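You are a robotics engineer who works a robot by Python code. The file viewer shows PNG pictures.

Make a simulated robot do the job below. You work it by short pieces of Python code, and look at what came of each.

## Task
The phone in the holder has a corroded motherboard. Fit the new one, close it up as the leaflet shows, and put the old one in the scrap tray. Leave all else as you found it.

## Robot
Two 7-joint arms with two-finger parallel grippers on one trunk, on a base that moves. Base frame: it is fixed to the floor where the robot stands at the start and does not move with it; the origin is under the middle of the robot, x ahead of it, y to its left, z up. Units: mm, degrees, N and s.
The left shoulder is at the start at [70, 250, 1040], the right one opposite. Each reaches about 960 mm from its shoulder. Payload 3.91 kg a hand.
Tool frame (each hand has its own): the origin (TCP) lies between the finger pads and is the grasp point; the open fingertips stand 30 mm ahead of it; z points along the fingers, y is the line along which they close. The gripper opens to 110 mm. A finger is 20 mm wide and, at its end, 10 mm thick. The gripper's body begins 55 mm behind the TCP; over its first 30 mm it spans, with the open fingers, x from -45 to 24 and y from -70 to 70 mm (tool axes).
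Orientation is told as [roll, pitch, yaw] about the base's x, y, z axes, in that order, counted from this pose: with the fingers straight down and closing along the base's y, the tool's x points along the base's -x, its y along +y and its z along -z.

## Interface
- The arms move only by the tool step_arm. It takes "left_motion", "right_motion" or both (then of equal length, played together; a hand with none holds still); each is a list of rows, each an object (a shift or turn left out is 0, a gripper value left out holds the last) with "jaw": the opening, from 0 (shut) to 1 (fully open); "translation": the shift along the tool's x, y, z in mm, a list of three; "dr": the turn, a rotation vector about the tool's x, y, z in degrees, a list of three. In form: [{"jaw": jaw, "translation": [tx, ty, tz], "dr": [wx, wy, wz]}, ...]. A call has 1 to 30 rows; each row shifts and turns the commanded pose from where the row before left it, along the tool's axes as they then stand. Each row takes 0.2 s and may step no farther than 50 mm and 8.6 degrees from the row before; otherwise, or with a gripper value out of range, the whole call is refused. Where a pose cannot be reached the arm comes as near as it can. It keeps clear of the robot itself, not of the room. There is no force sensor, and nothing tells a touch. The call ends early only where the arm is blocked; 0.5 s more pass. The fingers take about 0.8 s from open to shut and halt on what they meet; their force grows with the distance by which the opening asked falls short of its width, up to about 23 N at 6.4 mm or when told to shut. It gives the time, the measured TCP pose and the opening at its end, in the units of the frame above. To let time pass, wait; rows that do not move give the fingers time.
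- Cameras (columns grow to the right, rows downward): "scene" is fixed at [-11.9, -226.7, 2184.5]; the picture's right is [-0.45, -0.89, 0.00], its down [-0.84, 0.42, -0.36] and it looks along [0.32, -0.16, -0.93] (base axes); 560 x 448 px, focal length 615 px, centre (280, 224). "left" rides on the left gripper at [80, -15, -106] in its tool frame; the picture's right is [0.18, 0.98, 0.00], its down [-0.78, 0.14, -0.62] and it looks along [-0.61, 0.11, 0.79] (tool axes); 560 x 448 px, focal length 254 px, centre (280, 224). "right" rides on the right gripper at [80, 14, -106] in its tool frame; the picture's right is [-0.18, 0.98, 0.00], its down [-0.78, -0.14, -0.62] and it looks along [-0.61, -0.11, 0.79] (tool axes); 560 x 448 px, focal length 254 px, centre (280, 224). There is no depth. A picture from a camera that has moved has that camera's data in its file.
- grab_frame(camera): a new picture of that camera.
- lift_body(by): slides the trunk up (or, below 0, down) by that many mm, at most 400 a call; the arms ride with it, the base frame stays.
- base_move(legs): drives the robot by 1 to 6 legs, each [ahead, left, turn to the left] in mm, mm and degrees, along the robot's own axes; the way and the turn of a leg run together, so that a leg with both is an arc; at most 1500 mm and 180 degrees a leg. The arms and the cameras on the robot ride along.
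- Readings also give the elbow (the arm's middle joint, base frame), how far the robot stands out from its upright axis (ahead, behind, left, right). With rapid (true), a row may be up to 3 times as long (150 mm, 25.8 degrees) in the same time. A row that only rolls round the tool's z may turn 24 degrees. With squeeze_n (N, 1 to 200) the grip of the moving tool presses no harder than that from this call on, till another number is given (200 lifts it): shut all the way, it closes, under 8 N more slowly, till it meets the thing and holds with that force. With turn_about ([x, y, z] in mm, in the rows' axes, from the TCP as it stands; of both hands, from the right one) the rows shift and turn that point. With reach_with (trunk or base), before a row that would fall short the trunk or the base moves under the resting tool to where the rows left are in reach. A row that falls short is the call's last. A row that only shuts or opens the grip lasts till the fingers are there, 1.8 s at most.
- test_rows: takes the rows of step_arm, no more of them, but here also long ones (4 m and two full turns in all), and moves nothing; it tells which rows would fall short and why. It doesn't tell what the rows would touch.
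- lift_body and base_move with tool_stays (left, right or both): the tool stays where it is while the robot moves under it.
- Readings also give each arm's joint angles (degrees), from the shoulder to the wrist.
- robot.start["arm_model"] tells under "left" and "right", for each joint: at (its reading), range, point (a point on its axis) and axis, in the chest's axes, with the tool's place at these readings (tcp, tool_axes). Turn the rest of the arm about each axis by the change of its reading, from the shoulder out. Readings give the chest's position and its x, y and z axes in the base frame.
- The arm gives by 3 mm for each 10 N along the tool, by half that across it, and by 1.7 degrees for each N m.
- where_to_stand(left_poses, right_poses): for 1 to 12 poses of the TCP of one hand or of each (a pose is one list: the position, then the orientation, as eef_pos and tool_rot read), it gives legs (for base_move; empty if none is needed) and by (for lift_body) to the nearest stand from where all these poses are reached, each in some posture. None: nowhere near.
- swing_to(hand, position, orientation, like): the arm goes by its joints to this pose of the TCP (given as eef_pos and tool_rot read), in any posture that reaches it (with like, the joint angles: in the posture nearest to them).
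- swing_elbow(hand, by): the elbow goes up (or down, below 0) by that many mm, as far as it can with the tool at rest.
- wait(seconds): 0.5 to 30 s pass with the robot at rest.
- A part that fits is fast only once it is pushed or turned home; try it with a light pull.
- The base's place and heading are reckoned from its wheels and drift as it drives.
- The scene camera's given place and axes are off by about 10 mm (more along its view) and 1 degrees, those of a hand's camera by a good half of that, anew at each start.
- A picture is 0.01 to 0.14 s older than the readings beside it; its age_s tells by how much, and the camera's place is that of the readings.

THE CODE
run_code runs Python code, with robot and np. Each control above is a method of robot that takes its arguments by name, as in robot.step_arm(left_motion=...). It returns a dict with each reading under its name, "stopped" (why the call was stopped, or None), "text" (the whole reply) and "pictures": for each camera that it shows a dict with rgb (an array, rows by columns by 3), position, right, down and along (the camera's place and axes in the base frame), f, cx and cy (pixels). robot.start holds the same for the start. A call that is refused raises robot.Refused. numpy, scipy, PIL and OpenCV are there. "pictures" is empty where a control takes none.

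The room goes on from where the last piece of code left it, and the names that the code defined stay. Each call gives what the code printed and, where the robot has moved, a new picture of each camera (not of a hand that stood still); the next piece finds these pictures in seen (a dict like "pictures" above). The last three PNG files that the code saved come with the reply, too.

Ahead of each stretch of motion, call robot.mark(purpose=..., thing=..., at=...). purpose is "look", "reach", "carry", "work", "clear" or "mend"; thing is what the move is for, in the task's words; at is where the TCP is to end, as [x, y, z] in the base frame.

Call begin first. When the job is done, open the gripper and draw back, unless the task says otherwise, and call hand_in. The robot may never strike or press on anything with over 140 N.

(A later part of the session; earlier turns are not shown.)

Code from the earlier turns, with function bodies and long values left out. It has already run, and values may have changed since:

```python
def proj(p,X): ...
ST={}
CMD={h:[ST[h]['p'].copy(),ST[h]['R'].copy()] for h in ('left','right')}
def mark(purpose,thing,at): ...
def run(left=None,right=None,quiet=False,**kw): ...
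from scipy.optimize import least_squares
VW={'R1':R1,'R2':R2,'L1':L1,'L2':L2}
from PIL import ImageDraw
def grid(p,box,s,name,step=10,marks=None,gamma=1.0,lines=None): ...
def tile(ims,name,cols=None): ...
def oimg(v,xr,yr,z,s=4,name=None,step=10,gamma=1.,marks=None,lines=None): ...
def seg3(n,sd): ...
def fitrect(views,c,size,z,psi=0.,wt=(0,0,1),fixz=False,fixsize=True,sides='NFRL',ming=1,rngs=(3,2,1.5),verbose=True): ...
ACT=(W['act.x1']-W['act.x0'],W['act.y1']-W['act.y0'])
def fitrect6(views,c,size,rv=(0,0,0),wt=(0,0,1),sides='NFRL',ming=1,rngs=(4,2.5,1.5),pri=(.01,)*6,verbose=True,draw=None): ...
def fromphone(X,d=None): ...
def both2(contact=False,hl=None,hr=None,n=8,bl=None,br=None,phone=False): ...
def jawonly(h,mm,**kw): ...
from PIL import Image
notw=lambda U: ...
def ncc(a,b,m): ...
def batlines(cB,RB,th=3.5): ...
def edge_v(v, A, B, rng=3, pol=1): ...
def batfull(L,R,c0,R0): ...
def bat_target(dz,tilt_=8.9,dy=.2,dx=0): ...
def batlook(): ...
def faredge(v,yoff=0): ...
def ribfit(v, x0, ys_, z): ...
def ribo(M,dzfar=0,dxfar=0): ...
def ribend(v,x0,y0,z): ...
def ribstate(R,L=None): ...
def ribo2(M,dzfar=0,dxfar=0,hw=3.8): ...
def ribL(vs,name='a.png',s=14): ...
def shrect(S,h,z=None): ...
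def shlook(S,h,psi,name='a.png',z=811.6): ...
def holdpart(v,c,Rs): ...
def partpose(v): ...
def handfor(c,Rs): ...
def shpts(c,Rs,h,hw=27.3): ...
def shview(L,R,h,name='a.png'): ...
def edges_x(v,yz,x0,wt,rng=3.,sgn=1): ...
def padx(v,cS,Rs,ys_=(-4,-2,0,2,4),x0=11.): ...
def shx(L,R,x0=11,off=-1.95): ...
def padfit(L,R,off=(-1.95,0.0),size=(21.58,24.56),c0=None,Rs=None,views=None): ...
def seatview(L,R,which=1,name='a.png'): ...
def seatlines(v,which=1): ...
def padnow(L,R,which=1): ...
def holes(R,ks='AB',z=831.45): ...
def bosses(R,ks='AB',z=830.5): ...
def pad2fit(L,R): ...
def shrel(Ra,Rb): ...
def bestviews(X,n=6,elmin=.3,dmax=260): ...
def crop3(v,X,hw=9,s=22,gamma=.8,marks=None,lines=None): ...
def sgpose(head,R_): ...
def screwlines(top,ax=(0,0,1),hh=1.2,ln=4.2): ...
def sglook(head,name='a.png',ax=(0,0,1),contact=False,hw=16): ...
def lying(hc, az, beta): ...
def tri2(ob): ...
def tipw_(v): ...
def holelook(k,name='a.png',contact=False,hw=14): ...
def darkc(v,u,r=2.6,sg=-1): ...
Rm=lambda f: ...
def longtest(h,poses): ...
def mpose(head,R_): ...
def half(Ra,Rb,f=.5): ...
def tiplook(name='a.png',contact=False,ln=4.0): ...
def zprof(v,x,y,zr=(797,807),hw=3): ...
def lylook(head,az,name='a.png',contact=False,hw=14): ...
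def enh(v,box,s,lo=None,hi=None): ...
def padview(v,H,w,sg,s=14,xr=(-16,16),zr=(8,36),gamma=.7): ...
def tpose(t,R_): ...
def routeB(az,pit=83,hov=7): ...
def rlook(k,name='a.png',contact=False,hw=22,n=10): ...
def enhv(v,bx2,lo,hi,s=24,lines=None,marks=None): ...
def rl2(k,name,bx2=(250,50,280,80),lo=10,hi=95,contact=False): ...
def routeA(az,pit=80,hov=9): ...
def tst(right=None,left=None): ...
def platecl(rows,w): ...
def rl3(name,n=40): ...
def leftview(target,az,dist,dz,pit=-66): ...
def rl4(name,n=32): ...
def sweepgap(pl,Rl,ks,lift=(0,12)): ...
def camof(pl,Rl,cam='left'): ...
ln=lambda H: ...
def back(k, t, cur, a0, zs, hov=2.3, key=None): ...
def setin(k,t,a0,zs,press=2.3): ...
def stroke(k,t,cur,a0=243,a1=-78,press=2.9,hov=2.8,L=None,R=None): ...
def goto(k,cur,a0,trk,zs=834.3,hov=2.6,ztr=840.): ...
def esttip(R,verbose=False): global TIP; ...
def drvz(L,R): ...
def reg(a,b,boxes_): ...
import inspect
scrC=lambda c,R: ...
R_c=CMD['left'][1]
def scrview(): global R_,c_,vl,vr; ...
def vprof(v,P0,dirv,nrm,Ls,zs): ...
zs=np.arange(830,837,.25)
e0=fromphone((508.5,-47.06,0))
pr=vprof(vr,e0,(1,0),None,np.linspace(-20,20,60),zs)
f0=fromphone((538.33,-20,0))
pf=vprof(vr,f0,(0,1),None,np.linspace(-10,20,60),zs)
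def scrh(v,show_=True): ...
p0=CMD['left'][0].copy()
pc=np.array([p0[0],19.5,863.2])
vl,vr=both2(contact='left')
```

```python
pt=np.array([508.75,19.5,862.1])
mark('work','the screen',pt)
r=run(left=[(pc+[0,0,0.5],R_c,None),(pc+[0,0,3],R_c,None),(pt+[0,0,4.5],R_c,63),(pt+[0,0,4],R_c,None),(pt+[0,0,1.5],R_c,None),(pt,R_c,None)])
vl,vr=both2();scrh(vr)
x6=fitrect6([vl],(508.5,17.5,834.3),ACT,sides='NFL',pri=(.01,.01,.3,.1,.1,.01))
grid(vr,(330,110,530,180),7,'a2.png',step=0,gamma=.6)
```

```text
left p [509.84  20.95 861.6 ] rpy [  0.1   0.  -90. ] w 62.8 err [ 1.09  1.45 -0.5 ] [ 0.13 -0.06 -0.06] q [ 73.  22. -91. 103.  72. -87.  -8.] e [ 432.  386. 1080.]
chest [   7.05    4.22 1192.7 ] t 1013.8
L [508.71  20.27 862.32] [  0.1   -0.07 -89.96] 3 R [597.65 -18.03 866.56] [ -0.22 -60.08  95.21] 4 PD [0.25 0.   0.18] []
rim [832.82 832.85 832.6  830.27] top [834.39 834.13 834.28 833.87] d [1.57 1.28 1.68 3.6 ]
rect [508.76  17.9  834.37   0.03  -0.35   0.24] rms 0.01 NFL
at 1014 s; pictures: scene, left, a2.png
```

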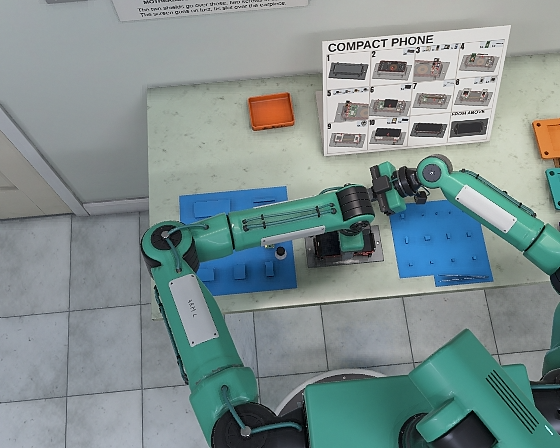

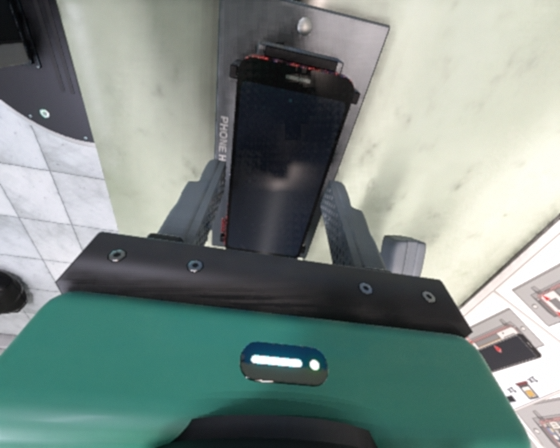

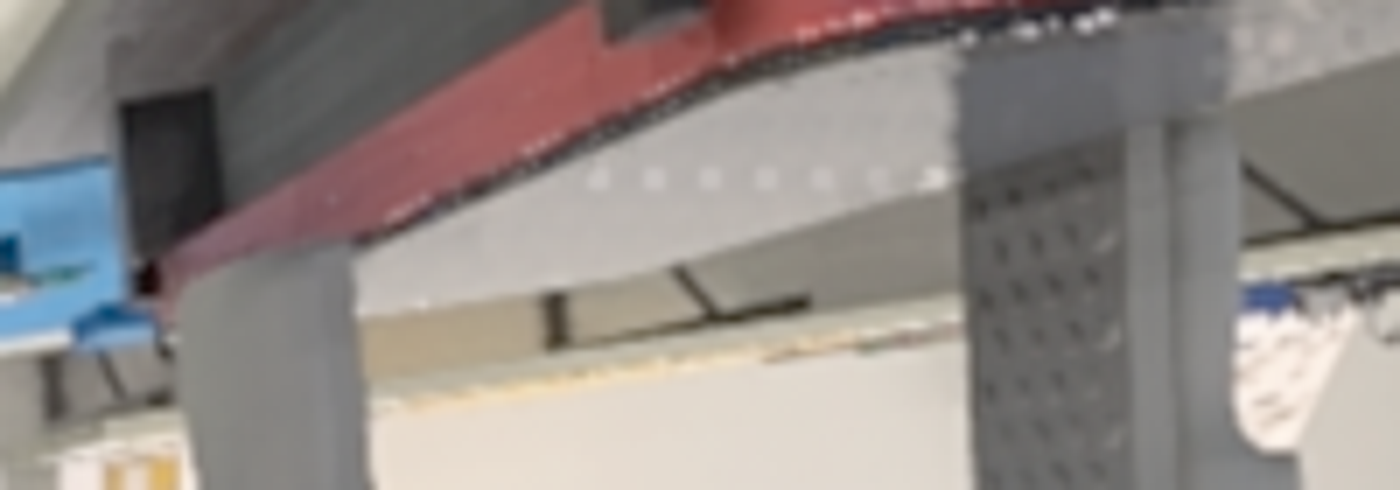

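```python
jawonly('left',52)
vl,vr=both2(contact='left');scrh(vr);vr_p=vr;vl_p=vl
grid(vr,(330,110,530,180),7,'a2.png',step=0,gamma=.6)
```

```text
left jaw 52 w 58.5 dt 0.8
L [508.63  20.52 861.95] [  0.13  -0.03 -89.96] 3 R [597.65 -18.   866.46] [ -0.22 -60.09  95.21] 5 PD [0.25 0.   0.18] []
rim [832.81 832.74 832.58 832.1 ] top [834.3  834.   834.17 833.92] d [1.49 1.26 1.59 1.82]
at 1015 s; pictures: scene, left, a2.png
```

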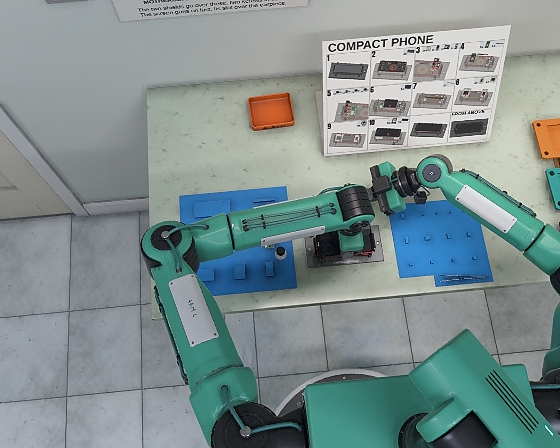

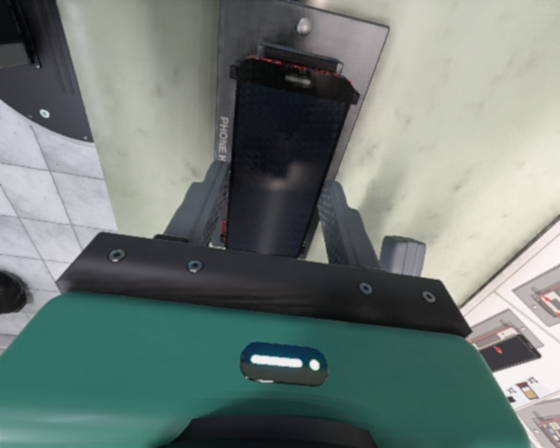

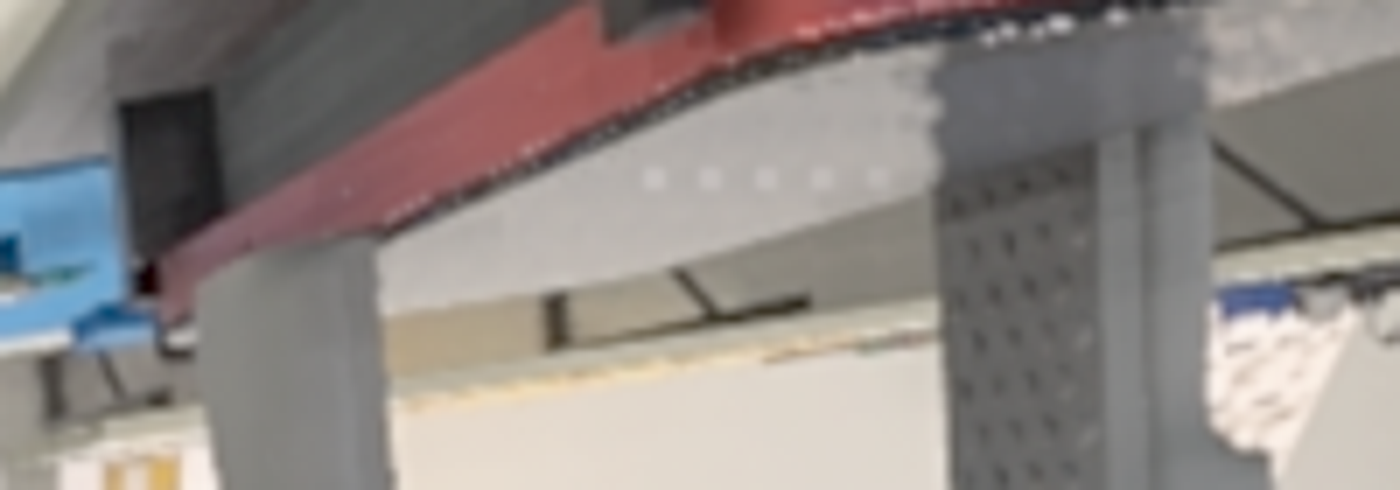

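```python
ks=[k for k in VW if k[0]=='R' and k[1:].isdigit()][-7:];print(ks)
def sideimg(v,x,yr,zr,s=30,gamma=.6):
    from scipy.ndimage import map_coordinates
    ys=np.arange(yr[0],yr[1],1/s*1.0);zs=np.arange(zr[1],zr[0],-1/s)
    Y,Z=np.meshgrid(ys,zs);X=np.stack([np.full_like(Y,x),Y,Z],-1).reshape(-1,3);U=proj(v,X)
    o=np.stack([map_coordinates(v['rgbf'][...,k],[U[:,1]-.5,U[:,0]-.5],order=3).reshape(Y.shape) for k in range(3)],-1)
    im=Image.fromarray((255*(np.clip(o,0,255)/255)**gamma).astype(np.uint8));d_=ImageDraw.Draw(im)
    for z in range(int(zr[0])+1,int(zr[1])+1): d_.line([(0,(zr[1]-z)*s),(10,(zr[1]-z)*s)],fill=(255,255,0));d_.text((12,(zr[1]-z)*s-5),str(z),fill=(255,255,0))
    return im
ims=[sideimg(VW[k],538.4,(-12,36),(828,838),s=22) for k in ks[1:]]
tile(ims,'a1.png',cols=1)
```

```text
['R510', 'R511', 'R512', 'R513', 'R514', 'R515', 'R516']
at 1015 s; pictures: a1.png
```

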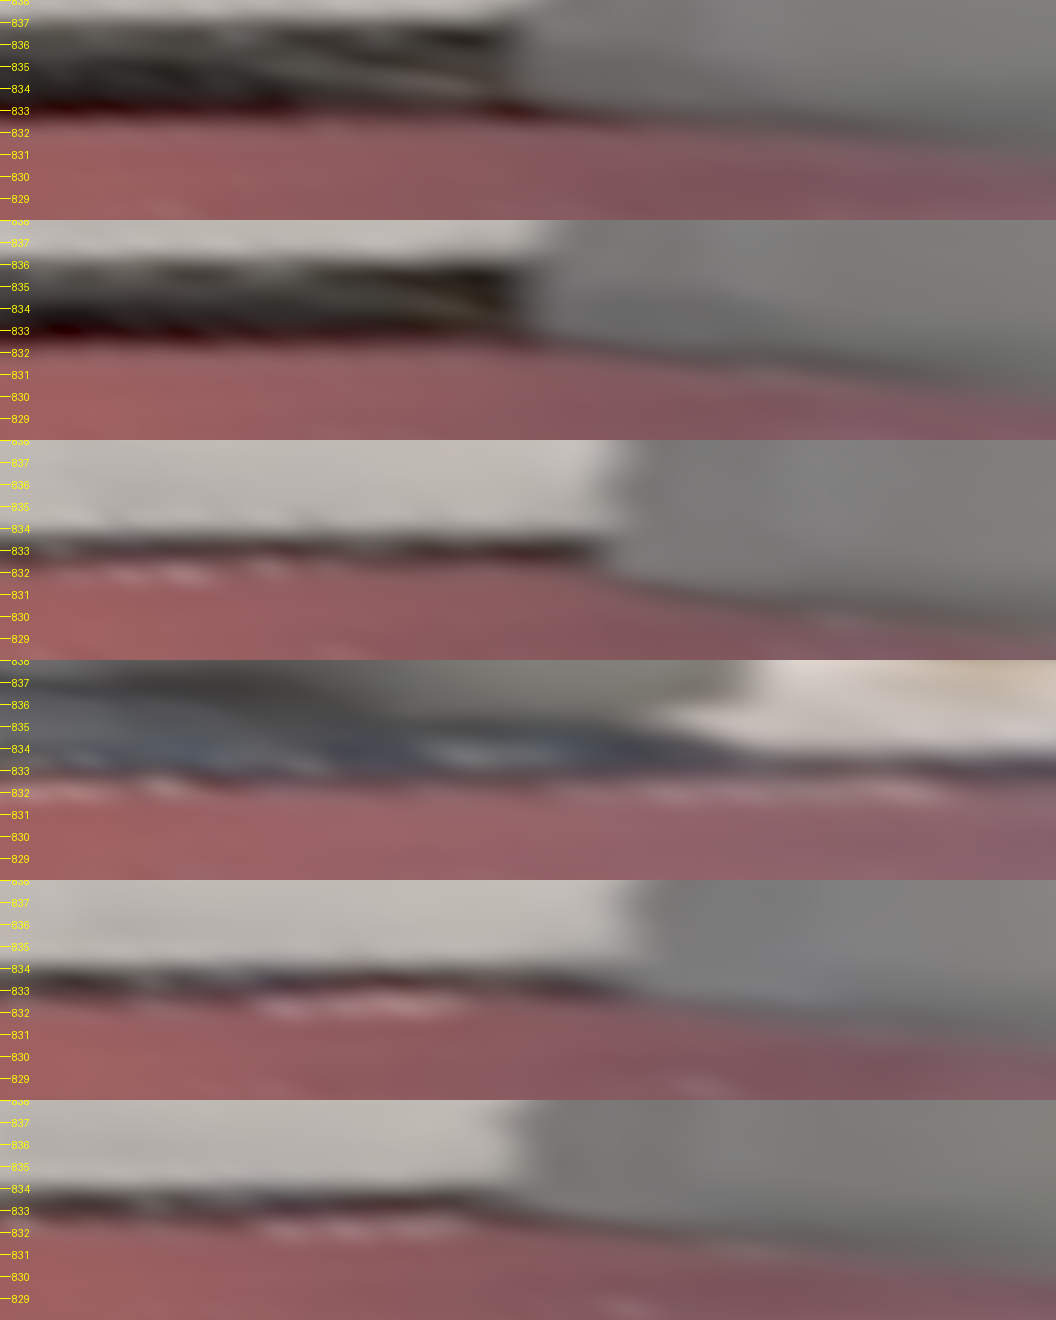

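```python
p0=CMD['left'][0].copy()
r=run(left=[(p0,R_c,61.5),(p0+[0,0,.8],R_c,None),(p0+[0,0,.8],R_c,None)],quiet=True)
vl,vr=both2()
print(ST['left']['p'],ST['chest'][0])
tile([sideimg(VW[k],538.4,(-12,36),(828,838),s=22) for k in ('R512','R515')]+[sideimg(vr,538.4,(-12,36),(828,838),s=22)],'a1.png',cols=1)
```

```text
L [508.71  20.18 862.23] [  0.02  -0.08 -89.97] 3 R [597.64 -18.04 866.5 ] [ -0.22 -60.09  95.21] 5 PD [0.25 0.   0.18] []
[509.84  20.41 862.  ] [   7.05    4.22 1192.7 ]
at 1015 s; pictures: scene, a1.png
```

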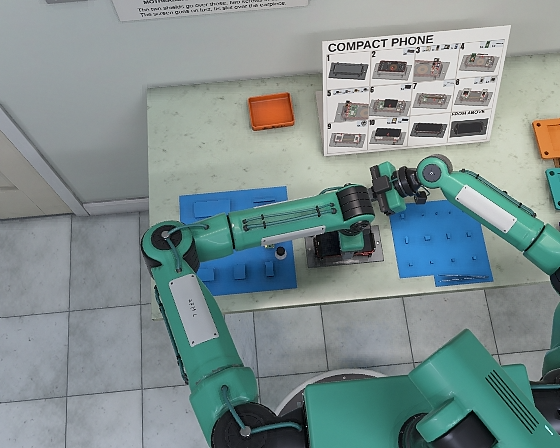

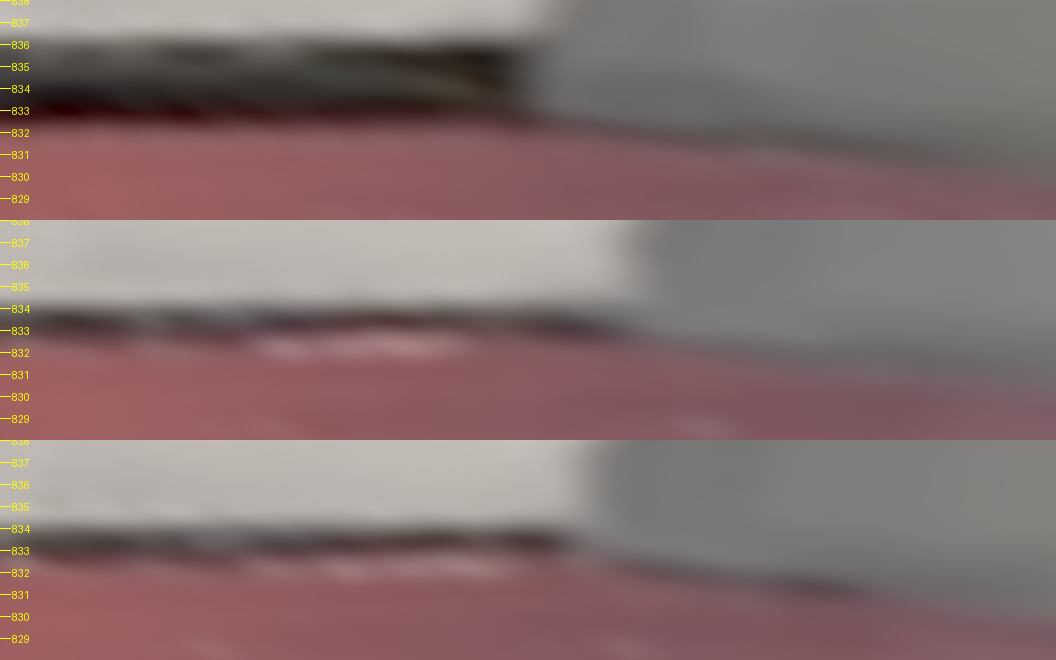

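```python
p0=CMD['left'][0].copy()
r=run(left=[(p0+[0,0,.7],R_c,None),(p0+[0,0,.7],R_c,None)],quiet=True)
vl,vr=both2()
print(ST['left']['p'],ST['chest'][0])
vr_a=vr
if 862.6<vl['H'][0][2]<863.25:
    jawonly('left',52)
    vl,vr=both2(contact='left');scrh(vr);vr_p=vr;vl_p=vl
tile([sideimg(VW[k],538.4,(-12,36),(828,838),s=22) for k in ('R512','R516')]+[sideimg(v_,538.4,(-12,36),(828,838),s=22) for v_ in (vr_a,vr)],'a1.png',cols=1)
```

```text
L [508.58  19.81 863.48] [  0.02  -0.05 -89.99] 3 R [597.67 -18.06 866.45] [ -0.23 -60.09  95.22] 5 PD [0.25 0.   0.18] []
[508.02  19.28 863.5 ] [   6.96    4.19 1192.7 ]
at 1016 s; pictures: scene, a1.png
```

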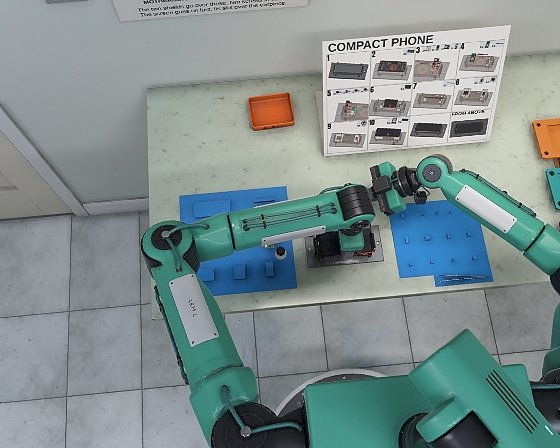

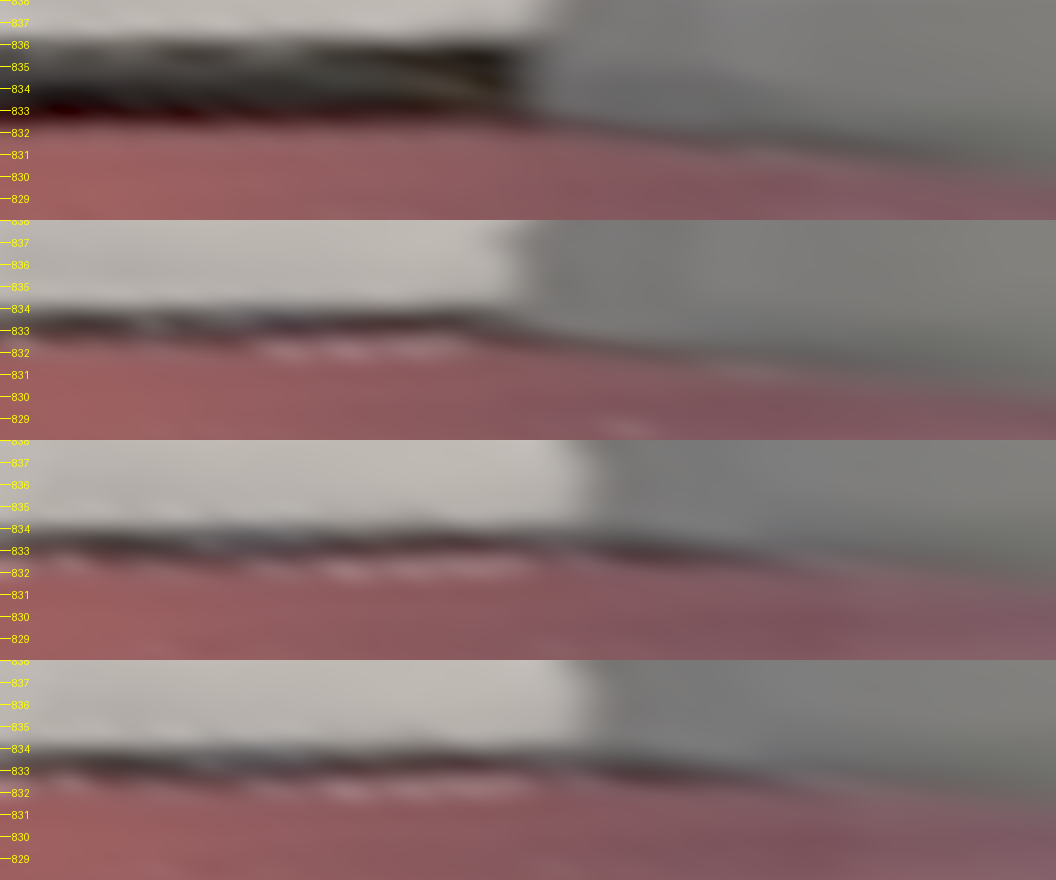

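```python
p0=CMD['left'][0].copy();print(p0)
r=run(left=[(p0+[0,0,-.75],R_c,None),(p0+[0,0,-.75],R_c,None)],quiet=True)
vl,vr=both2()
print(ST['left']['p'],ST['chest'][0])
vr_a=vr
if 862.5<vl['H'][0][2]<863.3:
    jawonly('left',53)
    vl,vr=both2(contact='left');scrh(vr);vr_p=vr;vl_p=vl
tile([sideimg(VW[k],538.4,(-12,36),(828,838),s=22) for k in ('R512','R516')]+[sideimg(v_,538.4,(-12,36),(828,838),s=22) for v_ in (vr_a,vr)],'a1.png',cols=1)
```

```text
[508.75  19.5  863.6 ]
L [508.71  20.29 862.88] [  0.02  -0.02 -89.97] 3 R [597.68 -18.06 866.45] [ -0.22 -60.09  95.21] 5 PD [0.25 0.   0.18] []
[506.7   19.09 863.3 ] [   7.05    4.22 1192.7 ]
left jaw 53 w 58.7 dt 0.8
L [508.33  18.83 862.42] [  0.39   0.07 -89.88] 3 R [597.63 -17.95 866.51] [ -0.22 -60.08  95.21] 5 PD [0.25 0.01 0.2 ] ['riyL']
rim [832.73 832.75 832.61 830.91] top [834.28 834.06 834.29 834.02] d [1.55 1.31 1.68 3.11]
at 1017 s; pictures: scene, a1.png
```

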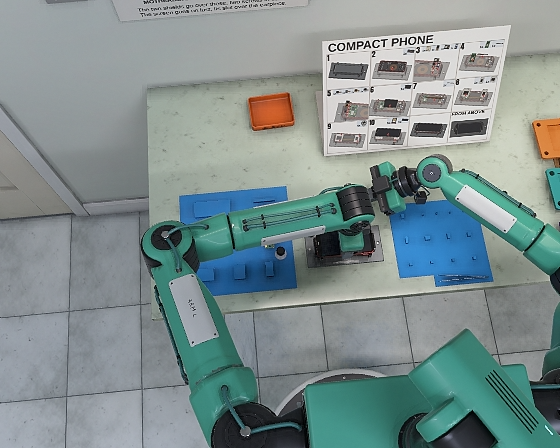

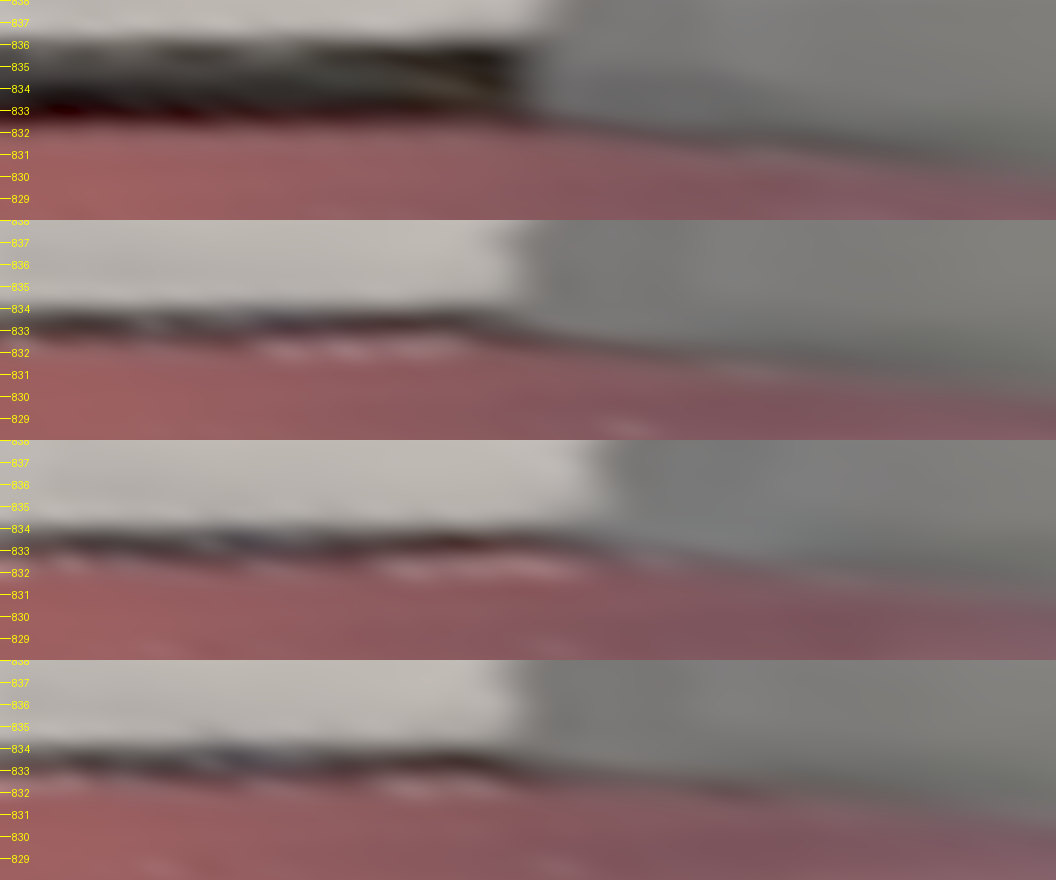

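```python
p0=CMD['left'][0].copy();pP=p0.copy()
r=run(left=[(p0+[0,0,1.2],R_c,None),(p0+[0,0,2.6],R_c,None)])
vl,vr=both2(contact='left');scrh(vr)
tile([grid(v_,(330,70,560,180),6,None,step=0,gamma=.6) for v_ in (vr_p,vr)],'a1.png',cols=1)
tile([sideimg(v_,538.4,(-40,36),(824,840),s=16) for v_ in (vr_p,vr)],'a2.png',cols=1)
```

```text
left p [509.38  19.91 864.9 ] rpy [  0.2   0.1 -90. ] w 50.6 err [ 0.63  0.41 -0.55] [ 0.23 -0.16 -0.06] q [ 73.  22. -90. 103.  72. -87.  -8.] e [ 433.  382. 1081.]
chest [   7.37    4.24 1192.7 ] t 1018.1
L [508.81  19.88 864.6 ] [  0.17   0.06 -89.95] 3 R [597.87 -18.08 866.25] [ -0.16 -60.08  95.15] 5 PD [0.25 0.   0.18] []
rim [832.8  832.8  832.49 836.89] top [834.32 834.09 834.17 837.8 ] d [1.52 1.29 1.68 0.91]
at 1018 s; pictures: scene, left, a1.png, a2.png
```

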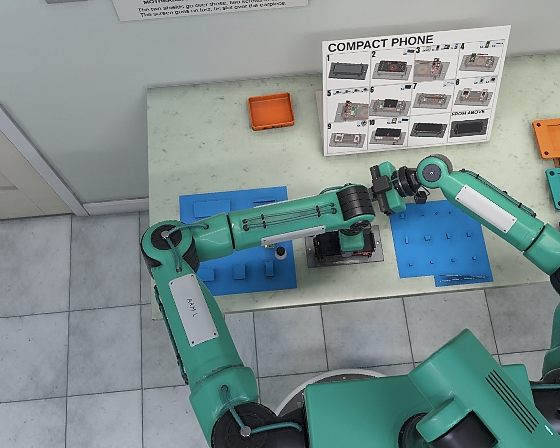

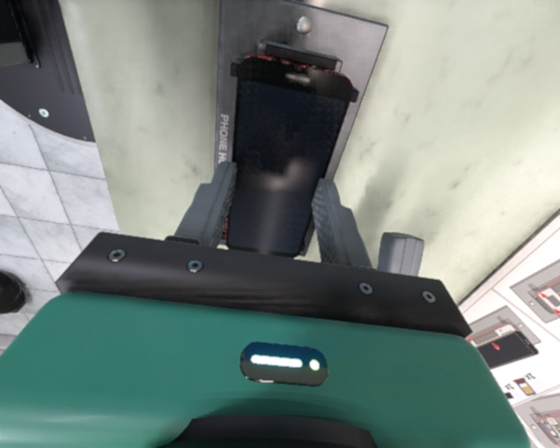

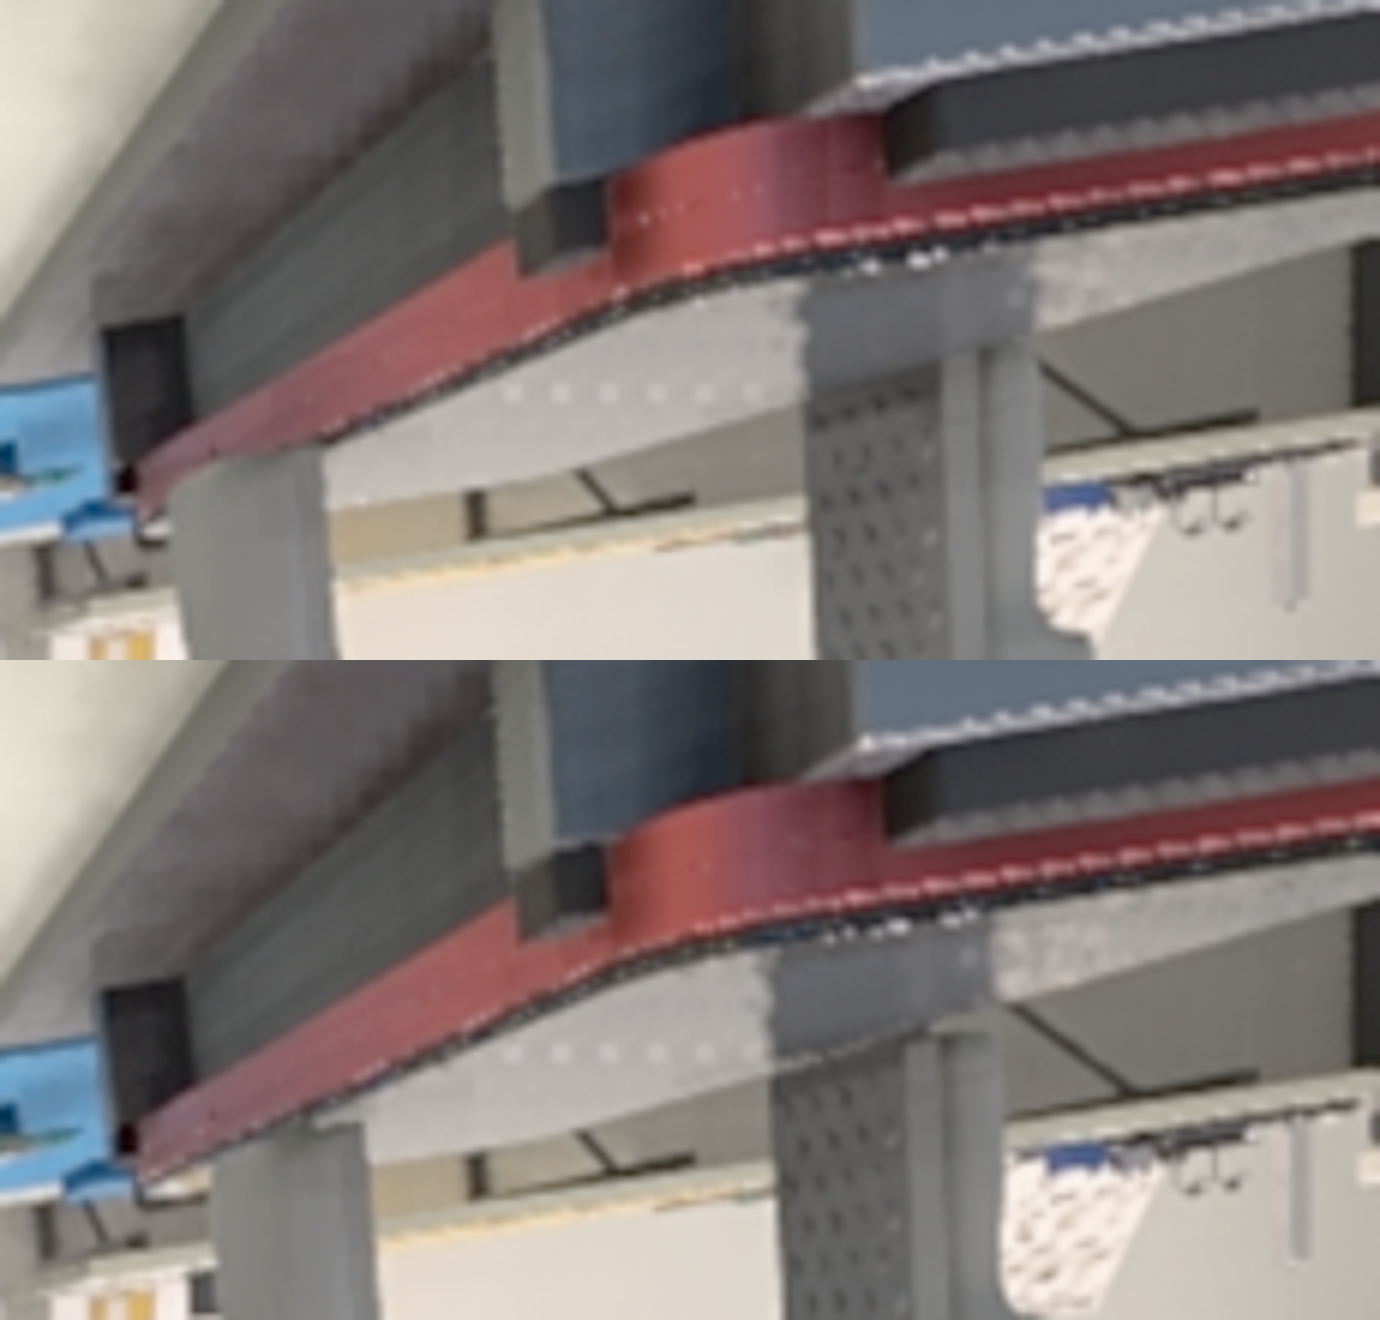

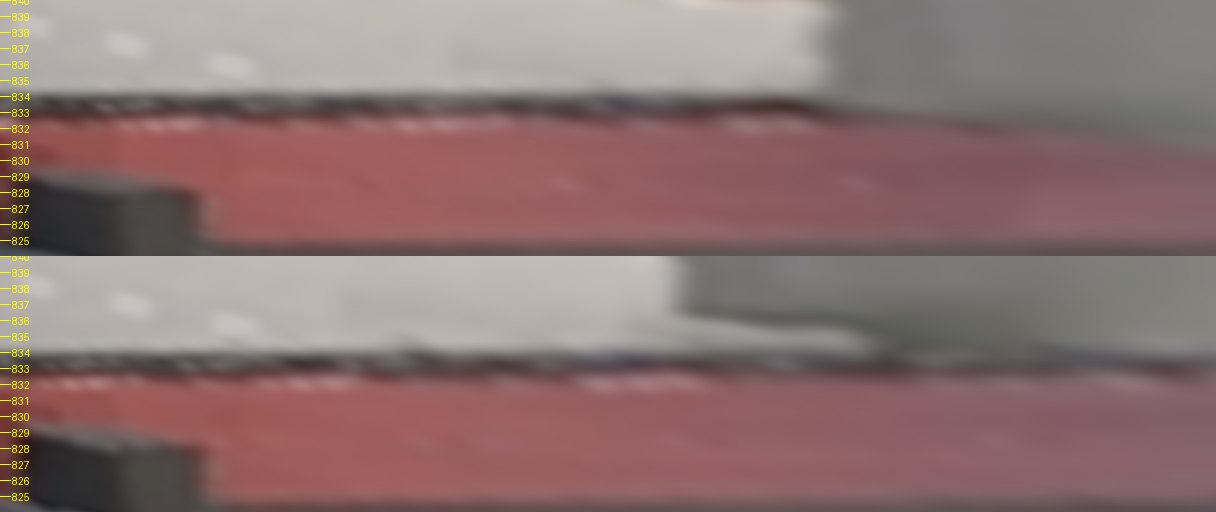

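```python
ksL=[k for k in VW if k[0]=='L' and k[1:].isdigit()][-11:];print(ksL)
ims=[]
for k in ksL[2:]:
    v_=VW[k];x=fitrect([v_],(508.6,17.8),ACT,834.5,fixz=True,sides='NFL',verbose=False)
    # holder reference: end stop and posts
    print(k,v_['H'][0],x[:4])
for k in ('L513','L514','L515',ksL[-1]):
    ims.append(oimg(VW[k],(470,546),(68,96),833,12,None,gamma=.5,step=5))
tile(ims,'a1.png')
```

```text
['L511', 'L512', 'L513', 'L514', 'L515', 'L516', 'L517', 'L518', 'L519', 'L520', 'L521']
L513 [508.51  22.06 861.06] [508.47  18.21 834.5    0.16]
L514 [508.44  20.45 863.89] [508.67  17.88 834.5    0.1 ]
L515 [508.71  20.27 862.32] [508.77  17.92 834.5    0.22]
L516 [508.63  20.52 861.95] [508.58  17.76 834.5    0.23]
L517 [508.71  20.18 862.23] [508.62  17.71 834.5    0.24]
L518 [508.58  19.81 863.48] [508.57  17.66 834.5    0.24]
L519 [508.71  20.29 862.88] [508.58  17.66 834.5    0.23]
L520 [508.33  18.83 862.42] [508.44  17.8  834.5    0.24]
L521 [508.81  19.88 864.6 ] [508.94  17.62 834.5    0.38]
at 1018 s; pictures: a1.png
```

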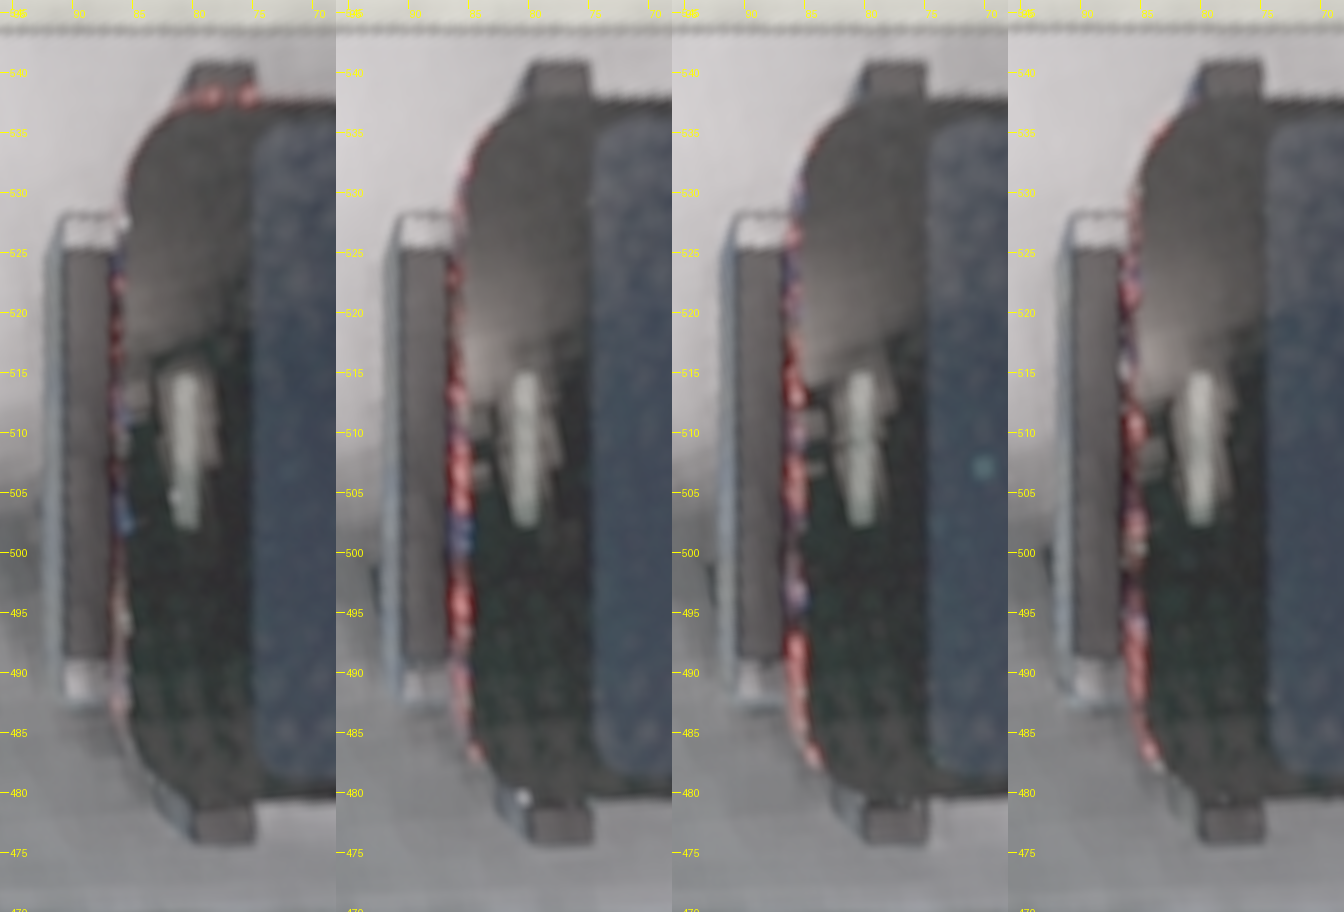

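```python
import linecache
ks=sorted([k for k in linecache.cache if k.startswith('code')],key=lambda s:int(s[4:]))
from scipy.ndimage import map_coordinates
def redness(v): a=v['rgbf'];return a[...,0]-(a[...,1]+a[...,2])/2
def shiftfit(A,B,box,only_u=False,mask=None):
    x0,y0,x1,y1=box;Y,X=np.mgrid[y0:y1,x0:x1].astype(float)
    if mask is not None: m=mask[y0:y1,x0:x1];Y=Y[m];X=X[m]
    a=map_coordinates(A,[Y,X],order=3).ravel()
    def f(p):
        b=map_coordinates(B,[Y+p[1],X+p[0]],order=3).ravel();M=np.c_[b,np.ones_like(b)];k=np.linalg.lstsq(M,a,rcond=None)[0];return M@k-a
    return least_squares(f,[0.01,0.01],loss='soft_l1',f_scale=3,diff_step=None,x_scale=1).x
from scipy.ndimage import gaussian_filter as gf
ref=VW['R515'];g_=lambda v:gf(v['rgbf'].mean(2),.7);r_=lambda v:gf(v['rgbf'][...,0],.7)
for n in range(512,522):
    v_=VW['R%d'%n]
    sp=shiftfit(g_(ref),g_(v_),(405,45,482,84));sc=shiftfit(r_(ref),r_(v_),(440,86,470,104))
    sp2=shiftfit(g_(ref),g_(v_),(340,112,368,134));se=shiftfit(gf(redness(ref),.7),gf(redness(v_),.7),(347,140,358,158))
    print(n,'post',sp,'corner-post',sc-sp,'| far post',sp2,'far end-post',se-sp2)
tile([oimg(VW['L%d'%n],(528,546),(66,92),833,14,None,gamma=.5,step=5) for n in range(513,522)]+[oimg(VW['L%d'%n],(471,489),(66,92),833,14,None,gamma=.5,step=5) for n in (513,520,521)],'a1.png',cols=3)
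```

```text
512 post [-0.12 -0.3 ] corner-post [-0.04  0.08] | far post [-0.15  0.  ] far end-post [0.16 0.18]
513 post [ 0.08 -0.36] corner-post [-0.12  0.2 ] | far post [-0.03 -0.09] far end-post [-0.01  0.02]
514 post [-0.73 -0.89] corner-post [0.02 0.04] | far post [-0.53  0.05] far end-post [ 0.22 -0.33]
515 post [ 0. -0.] corner-post [-0.  0.] | far post [-0.  0.] far end-post [-0.  0.]
516 post [ 0.05 -0.16] corner-post [-0.07  0.17] | far post [-0.05  0.02] far end-post [ 0.2  -0.02]
517 post [ 0.05 -0.29] corner-post [0.14 0.09] | far post [-0.03 -0.02] far end-post [ 0.1 -0. ]
518 post [-0.    0.01] corner-post [ 0.19 -0.09] | far post [-0.06  0.04] far end-post [ 0.16 -0.07]
519 post [-0.06  0.01] corner-post [ 0.1  -0.03] | far post [-0.05  0.07] far end-post [ 0.13 -0.13]
520 post [ 0.18 -0.14] corner-post [ 0.83 -0.33] | far post [-0.06  0.04] far end-post [0.23 0.01]
521 post [0.27 0.6 ] corner-post [-0.99  0.13] | far post [0.01 0.49] far end-post [ 0.33 -0.03]
at 1018 s; pictures: a1.png
```

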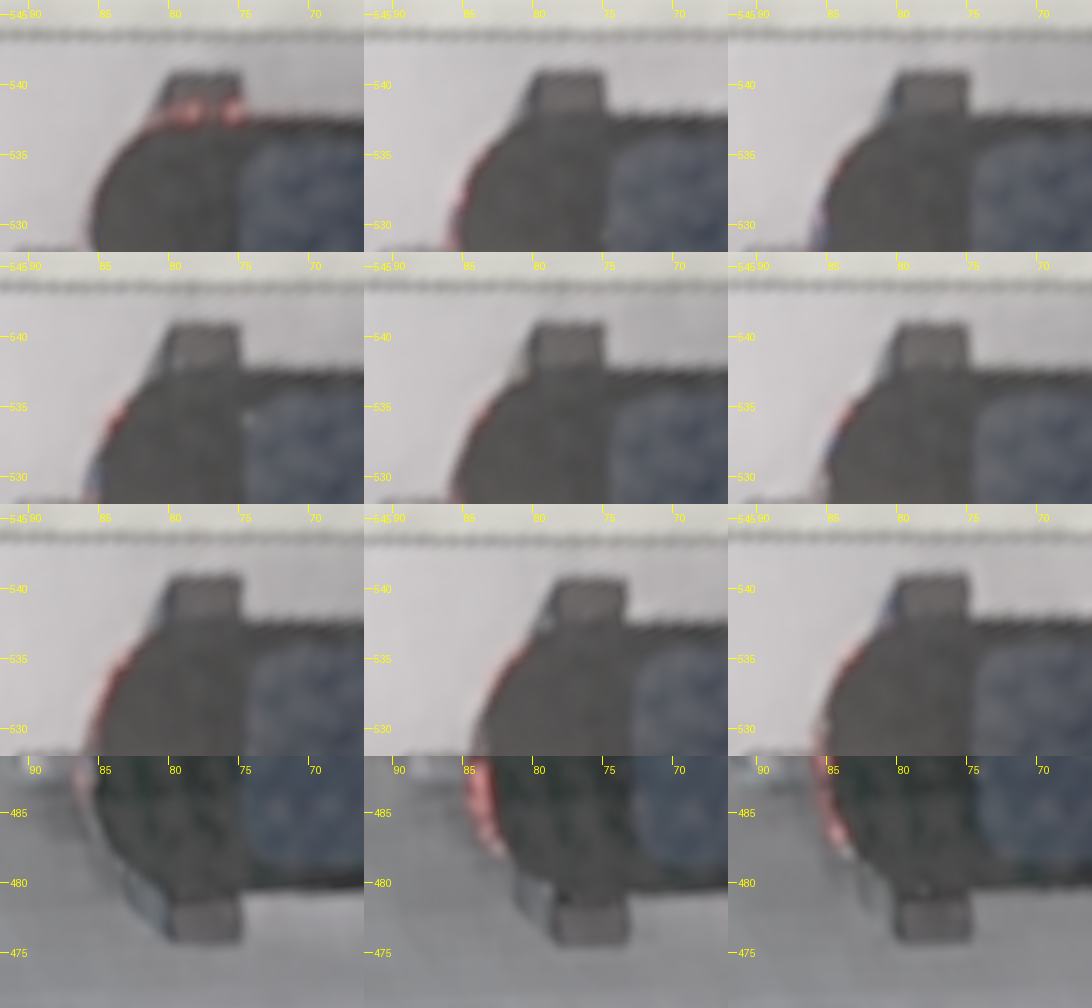

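```python
p0=CMD['left'][0].copy();print(p0)
pe=np.array([508.2,19.5,863.15])
mark('work','the screen',pe-[3.8,0,0])
r=run(left=[(p0+[0,0,.8],R_c,64),(p0+[0,0,.8],R_c,None),(pe+[0,0,.8],R_c,None),(pe,R_c,None),(pe-[2,0,0],R_c,None),(pe-[3.8,0,0],R_c,None)])
vl,vr=both2(contact='left');scrh(vr)
x=fitrect([vl],(508.3,17.8),ACT,834.5,fixz=True,sides='NFL')
tile([oimg(v_,(470,546),(60,96),833,12,None,gamma=.5,step=5) for v_ in (VW['L513'],VW['L521'],vl)],'a1.png')
tile([sideimg(v_,538.4,(-40,36),(824,840),s=16) for v_ in (vr_p,vr)],'a2.png',cols=1)
sp=shiftfit(g_(ref),g_(vr),(405,45,482,84));sc=shiftfit(r_(ref),r_(vr),(440,86,470,104));print(sc-sp)
```

```text
[508.75  19.5  865.45]
left p [504.75  20.8  863.5 ] rpy [  0.2   0.1 -89.9] w 64.0 err [0.35 1.3  0.35] [ 0.23 -0.16  0.04] q [ 73.  22. -91. 104.  72. -87.  -7.] e [ 431.  384. 1083.]
chest [   7.28    4.2  1192.7 ] t 1019.7
L [506.1   20.5  862.84] [  0.14   0.06 -89.86] 4 R [597.68 -18.01 866.51] [ -0.18 -60.08  95.17] 4 PD [ 0.03 -0.    0.13] ['roxN']
rim [832.88 832.86 832.7  831.5 ] top [834.41 834.15 834.35 834.3 ] d [1.53 1.29 1.65 2.8 ]
rect [508.52  17.68 834.5    0.47  54.   113.79] rms 0.06 NFL
[ 0.5  -0.29]
at 1020 s; pictures: scene, left, a1.png, a2.png
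```

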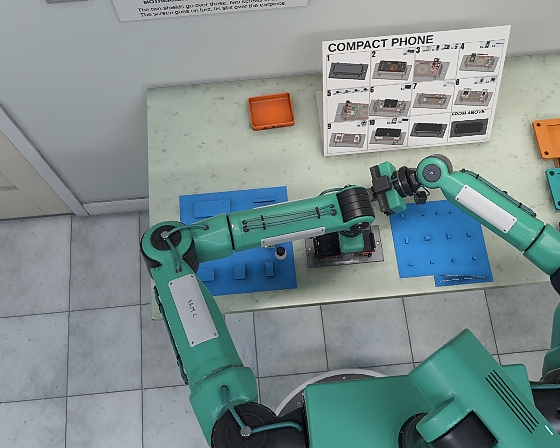

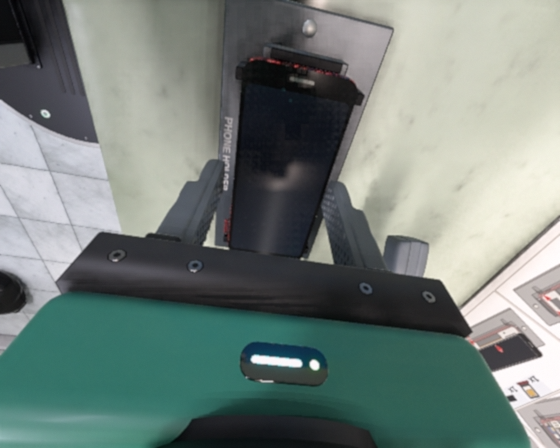

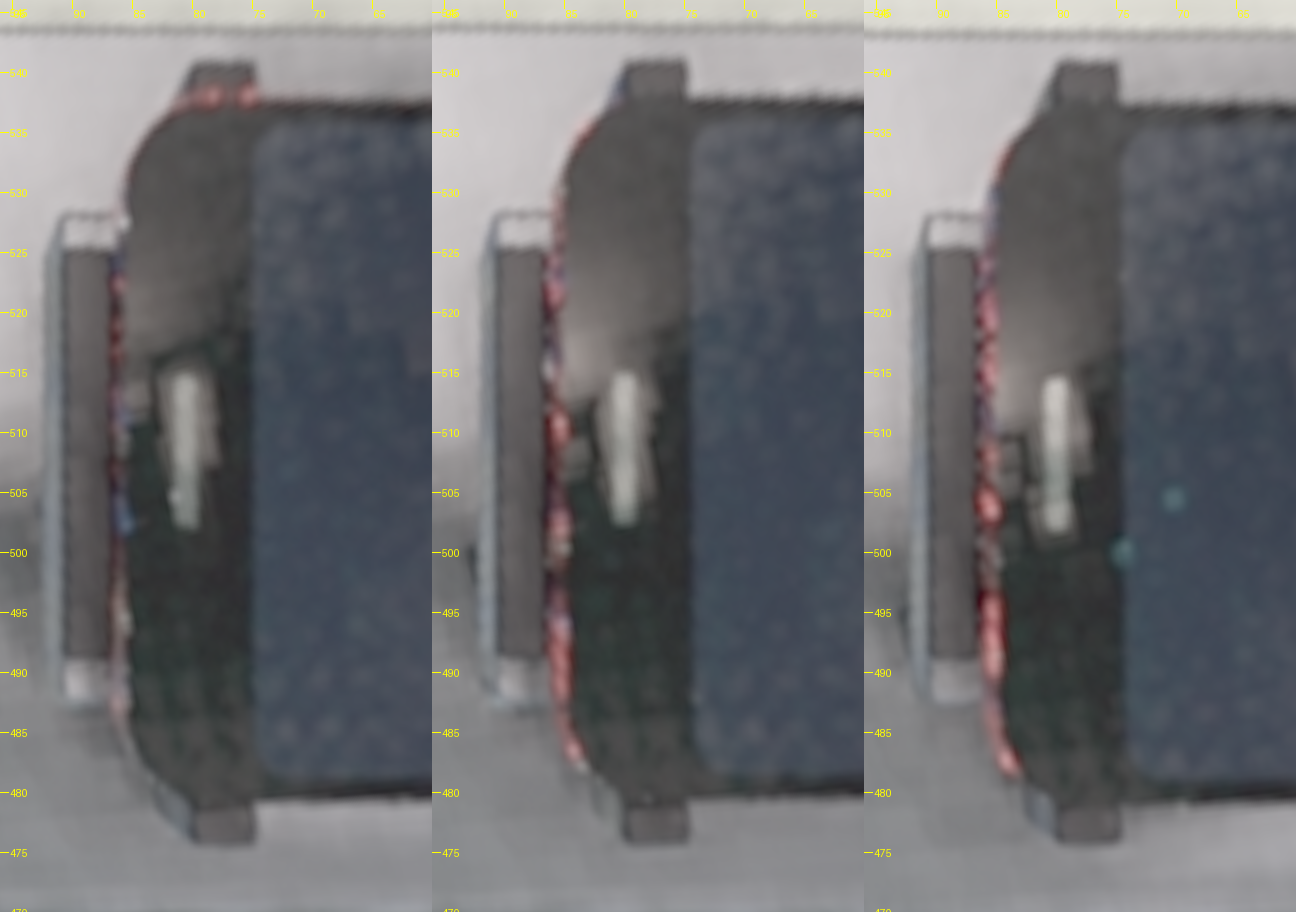

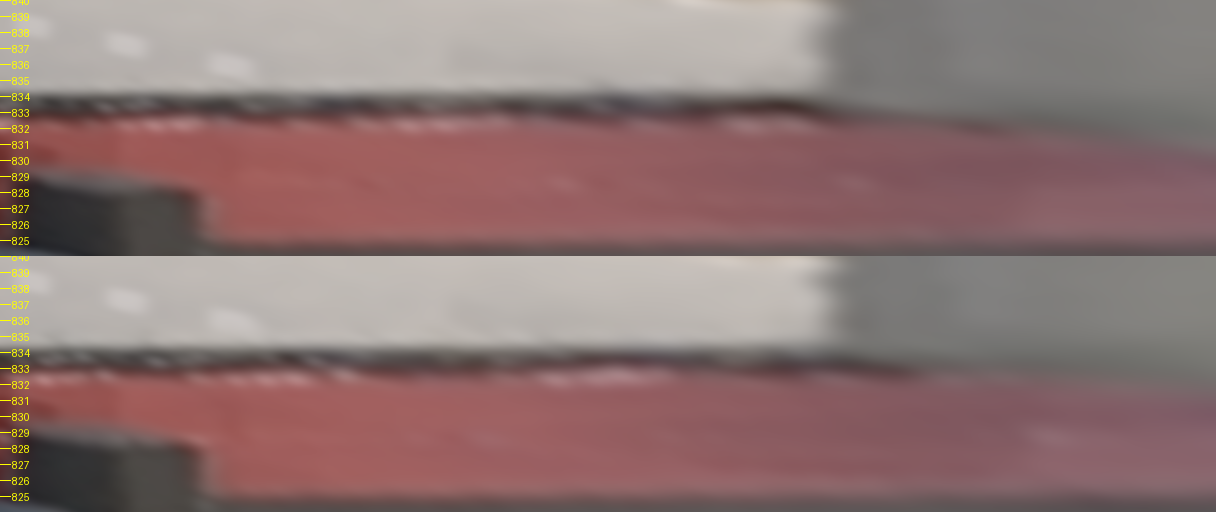

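```python
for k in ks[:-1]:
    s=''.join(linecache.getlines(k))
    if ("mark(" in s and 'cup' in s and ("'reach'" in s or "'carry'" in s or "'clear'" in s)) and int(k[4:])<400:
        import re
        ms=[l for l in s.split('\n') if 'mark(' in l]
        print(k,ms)
```

```text
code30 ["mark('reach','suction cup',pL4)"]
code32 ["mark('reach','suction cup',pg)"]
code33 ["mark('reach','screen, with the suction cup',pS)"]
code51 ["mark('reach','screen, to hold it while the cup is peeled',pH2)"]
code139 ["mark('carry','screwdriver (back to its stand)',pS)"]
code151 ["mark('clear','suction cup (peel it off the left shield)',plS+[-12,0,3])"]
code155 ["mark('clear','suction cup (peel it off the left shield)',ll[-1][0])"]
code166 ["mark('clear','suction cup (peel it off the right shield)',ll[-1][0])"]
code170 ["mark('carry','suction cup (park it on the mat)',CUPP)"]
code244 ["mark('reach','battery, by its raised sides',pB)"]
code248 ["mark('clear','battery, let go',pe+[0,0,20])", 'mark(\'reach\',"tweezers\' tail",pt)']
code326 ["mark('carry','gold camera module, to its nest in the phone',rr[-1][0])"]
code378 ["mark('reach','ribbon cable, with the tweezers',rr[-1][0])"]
at 1020 s; pictures: none, as the robot has not moved
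```

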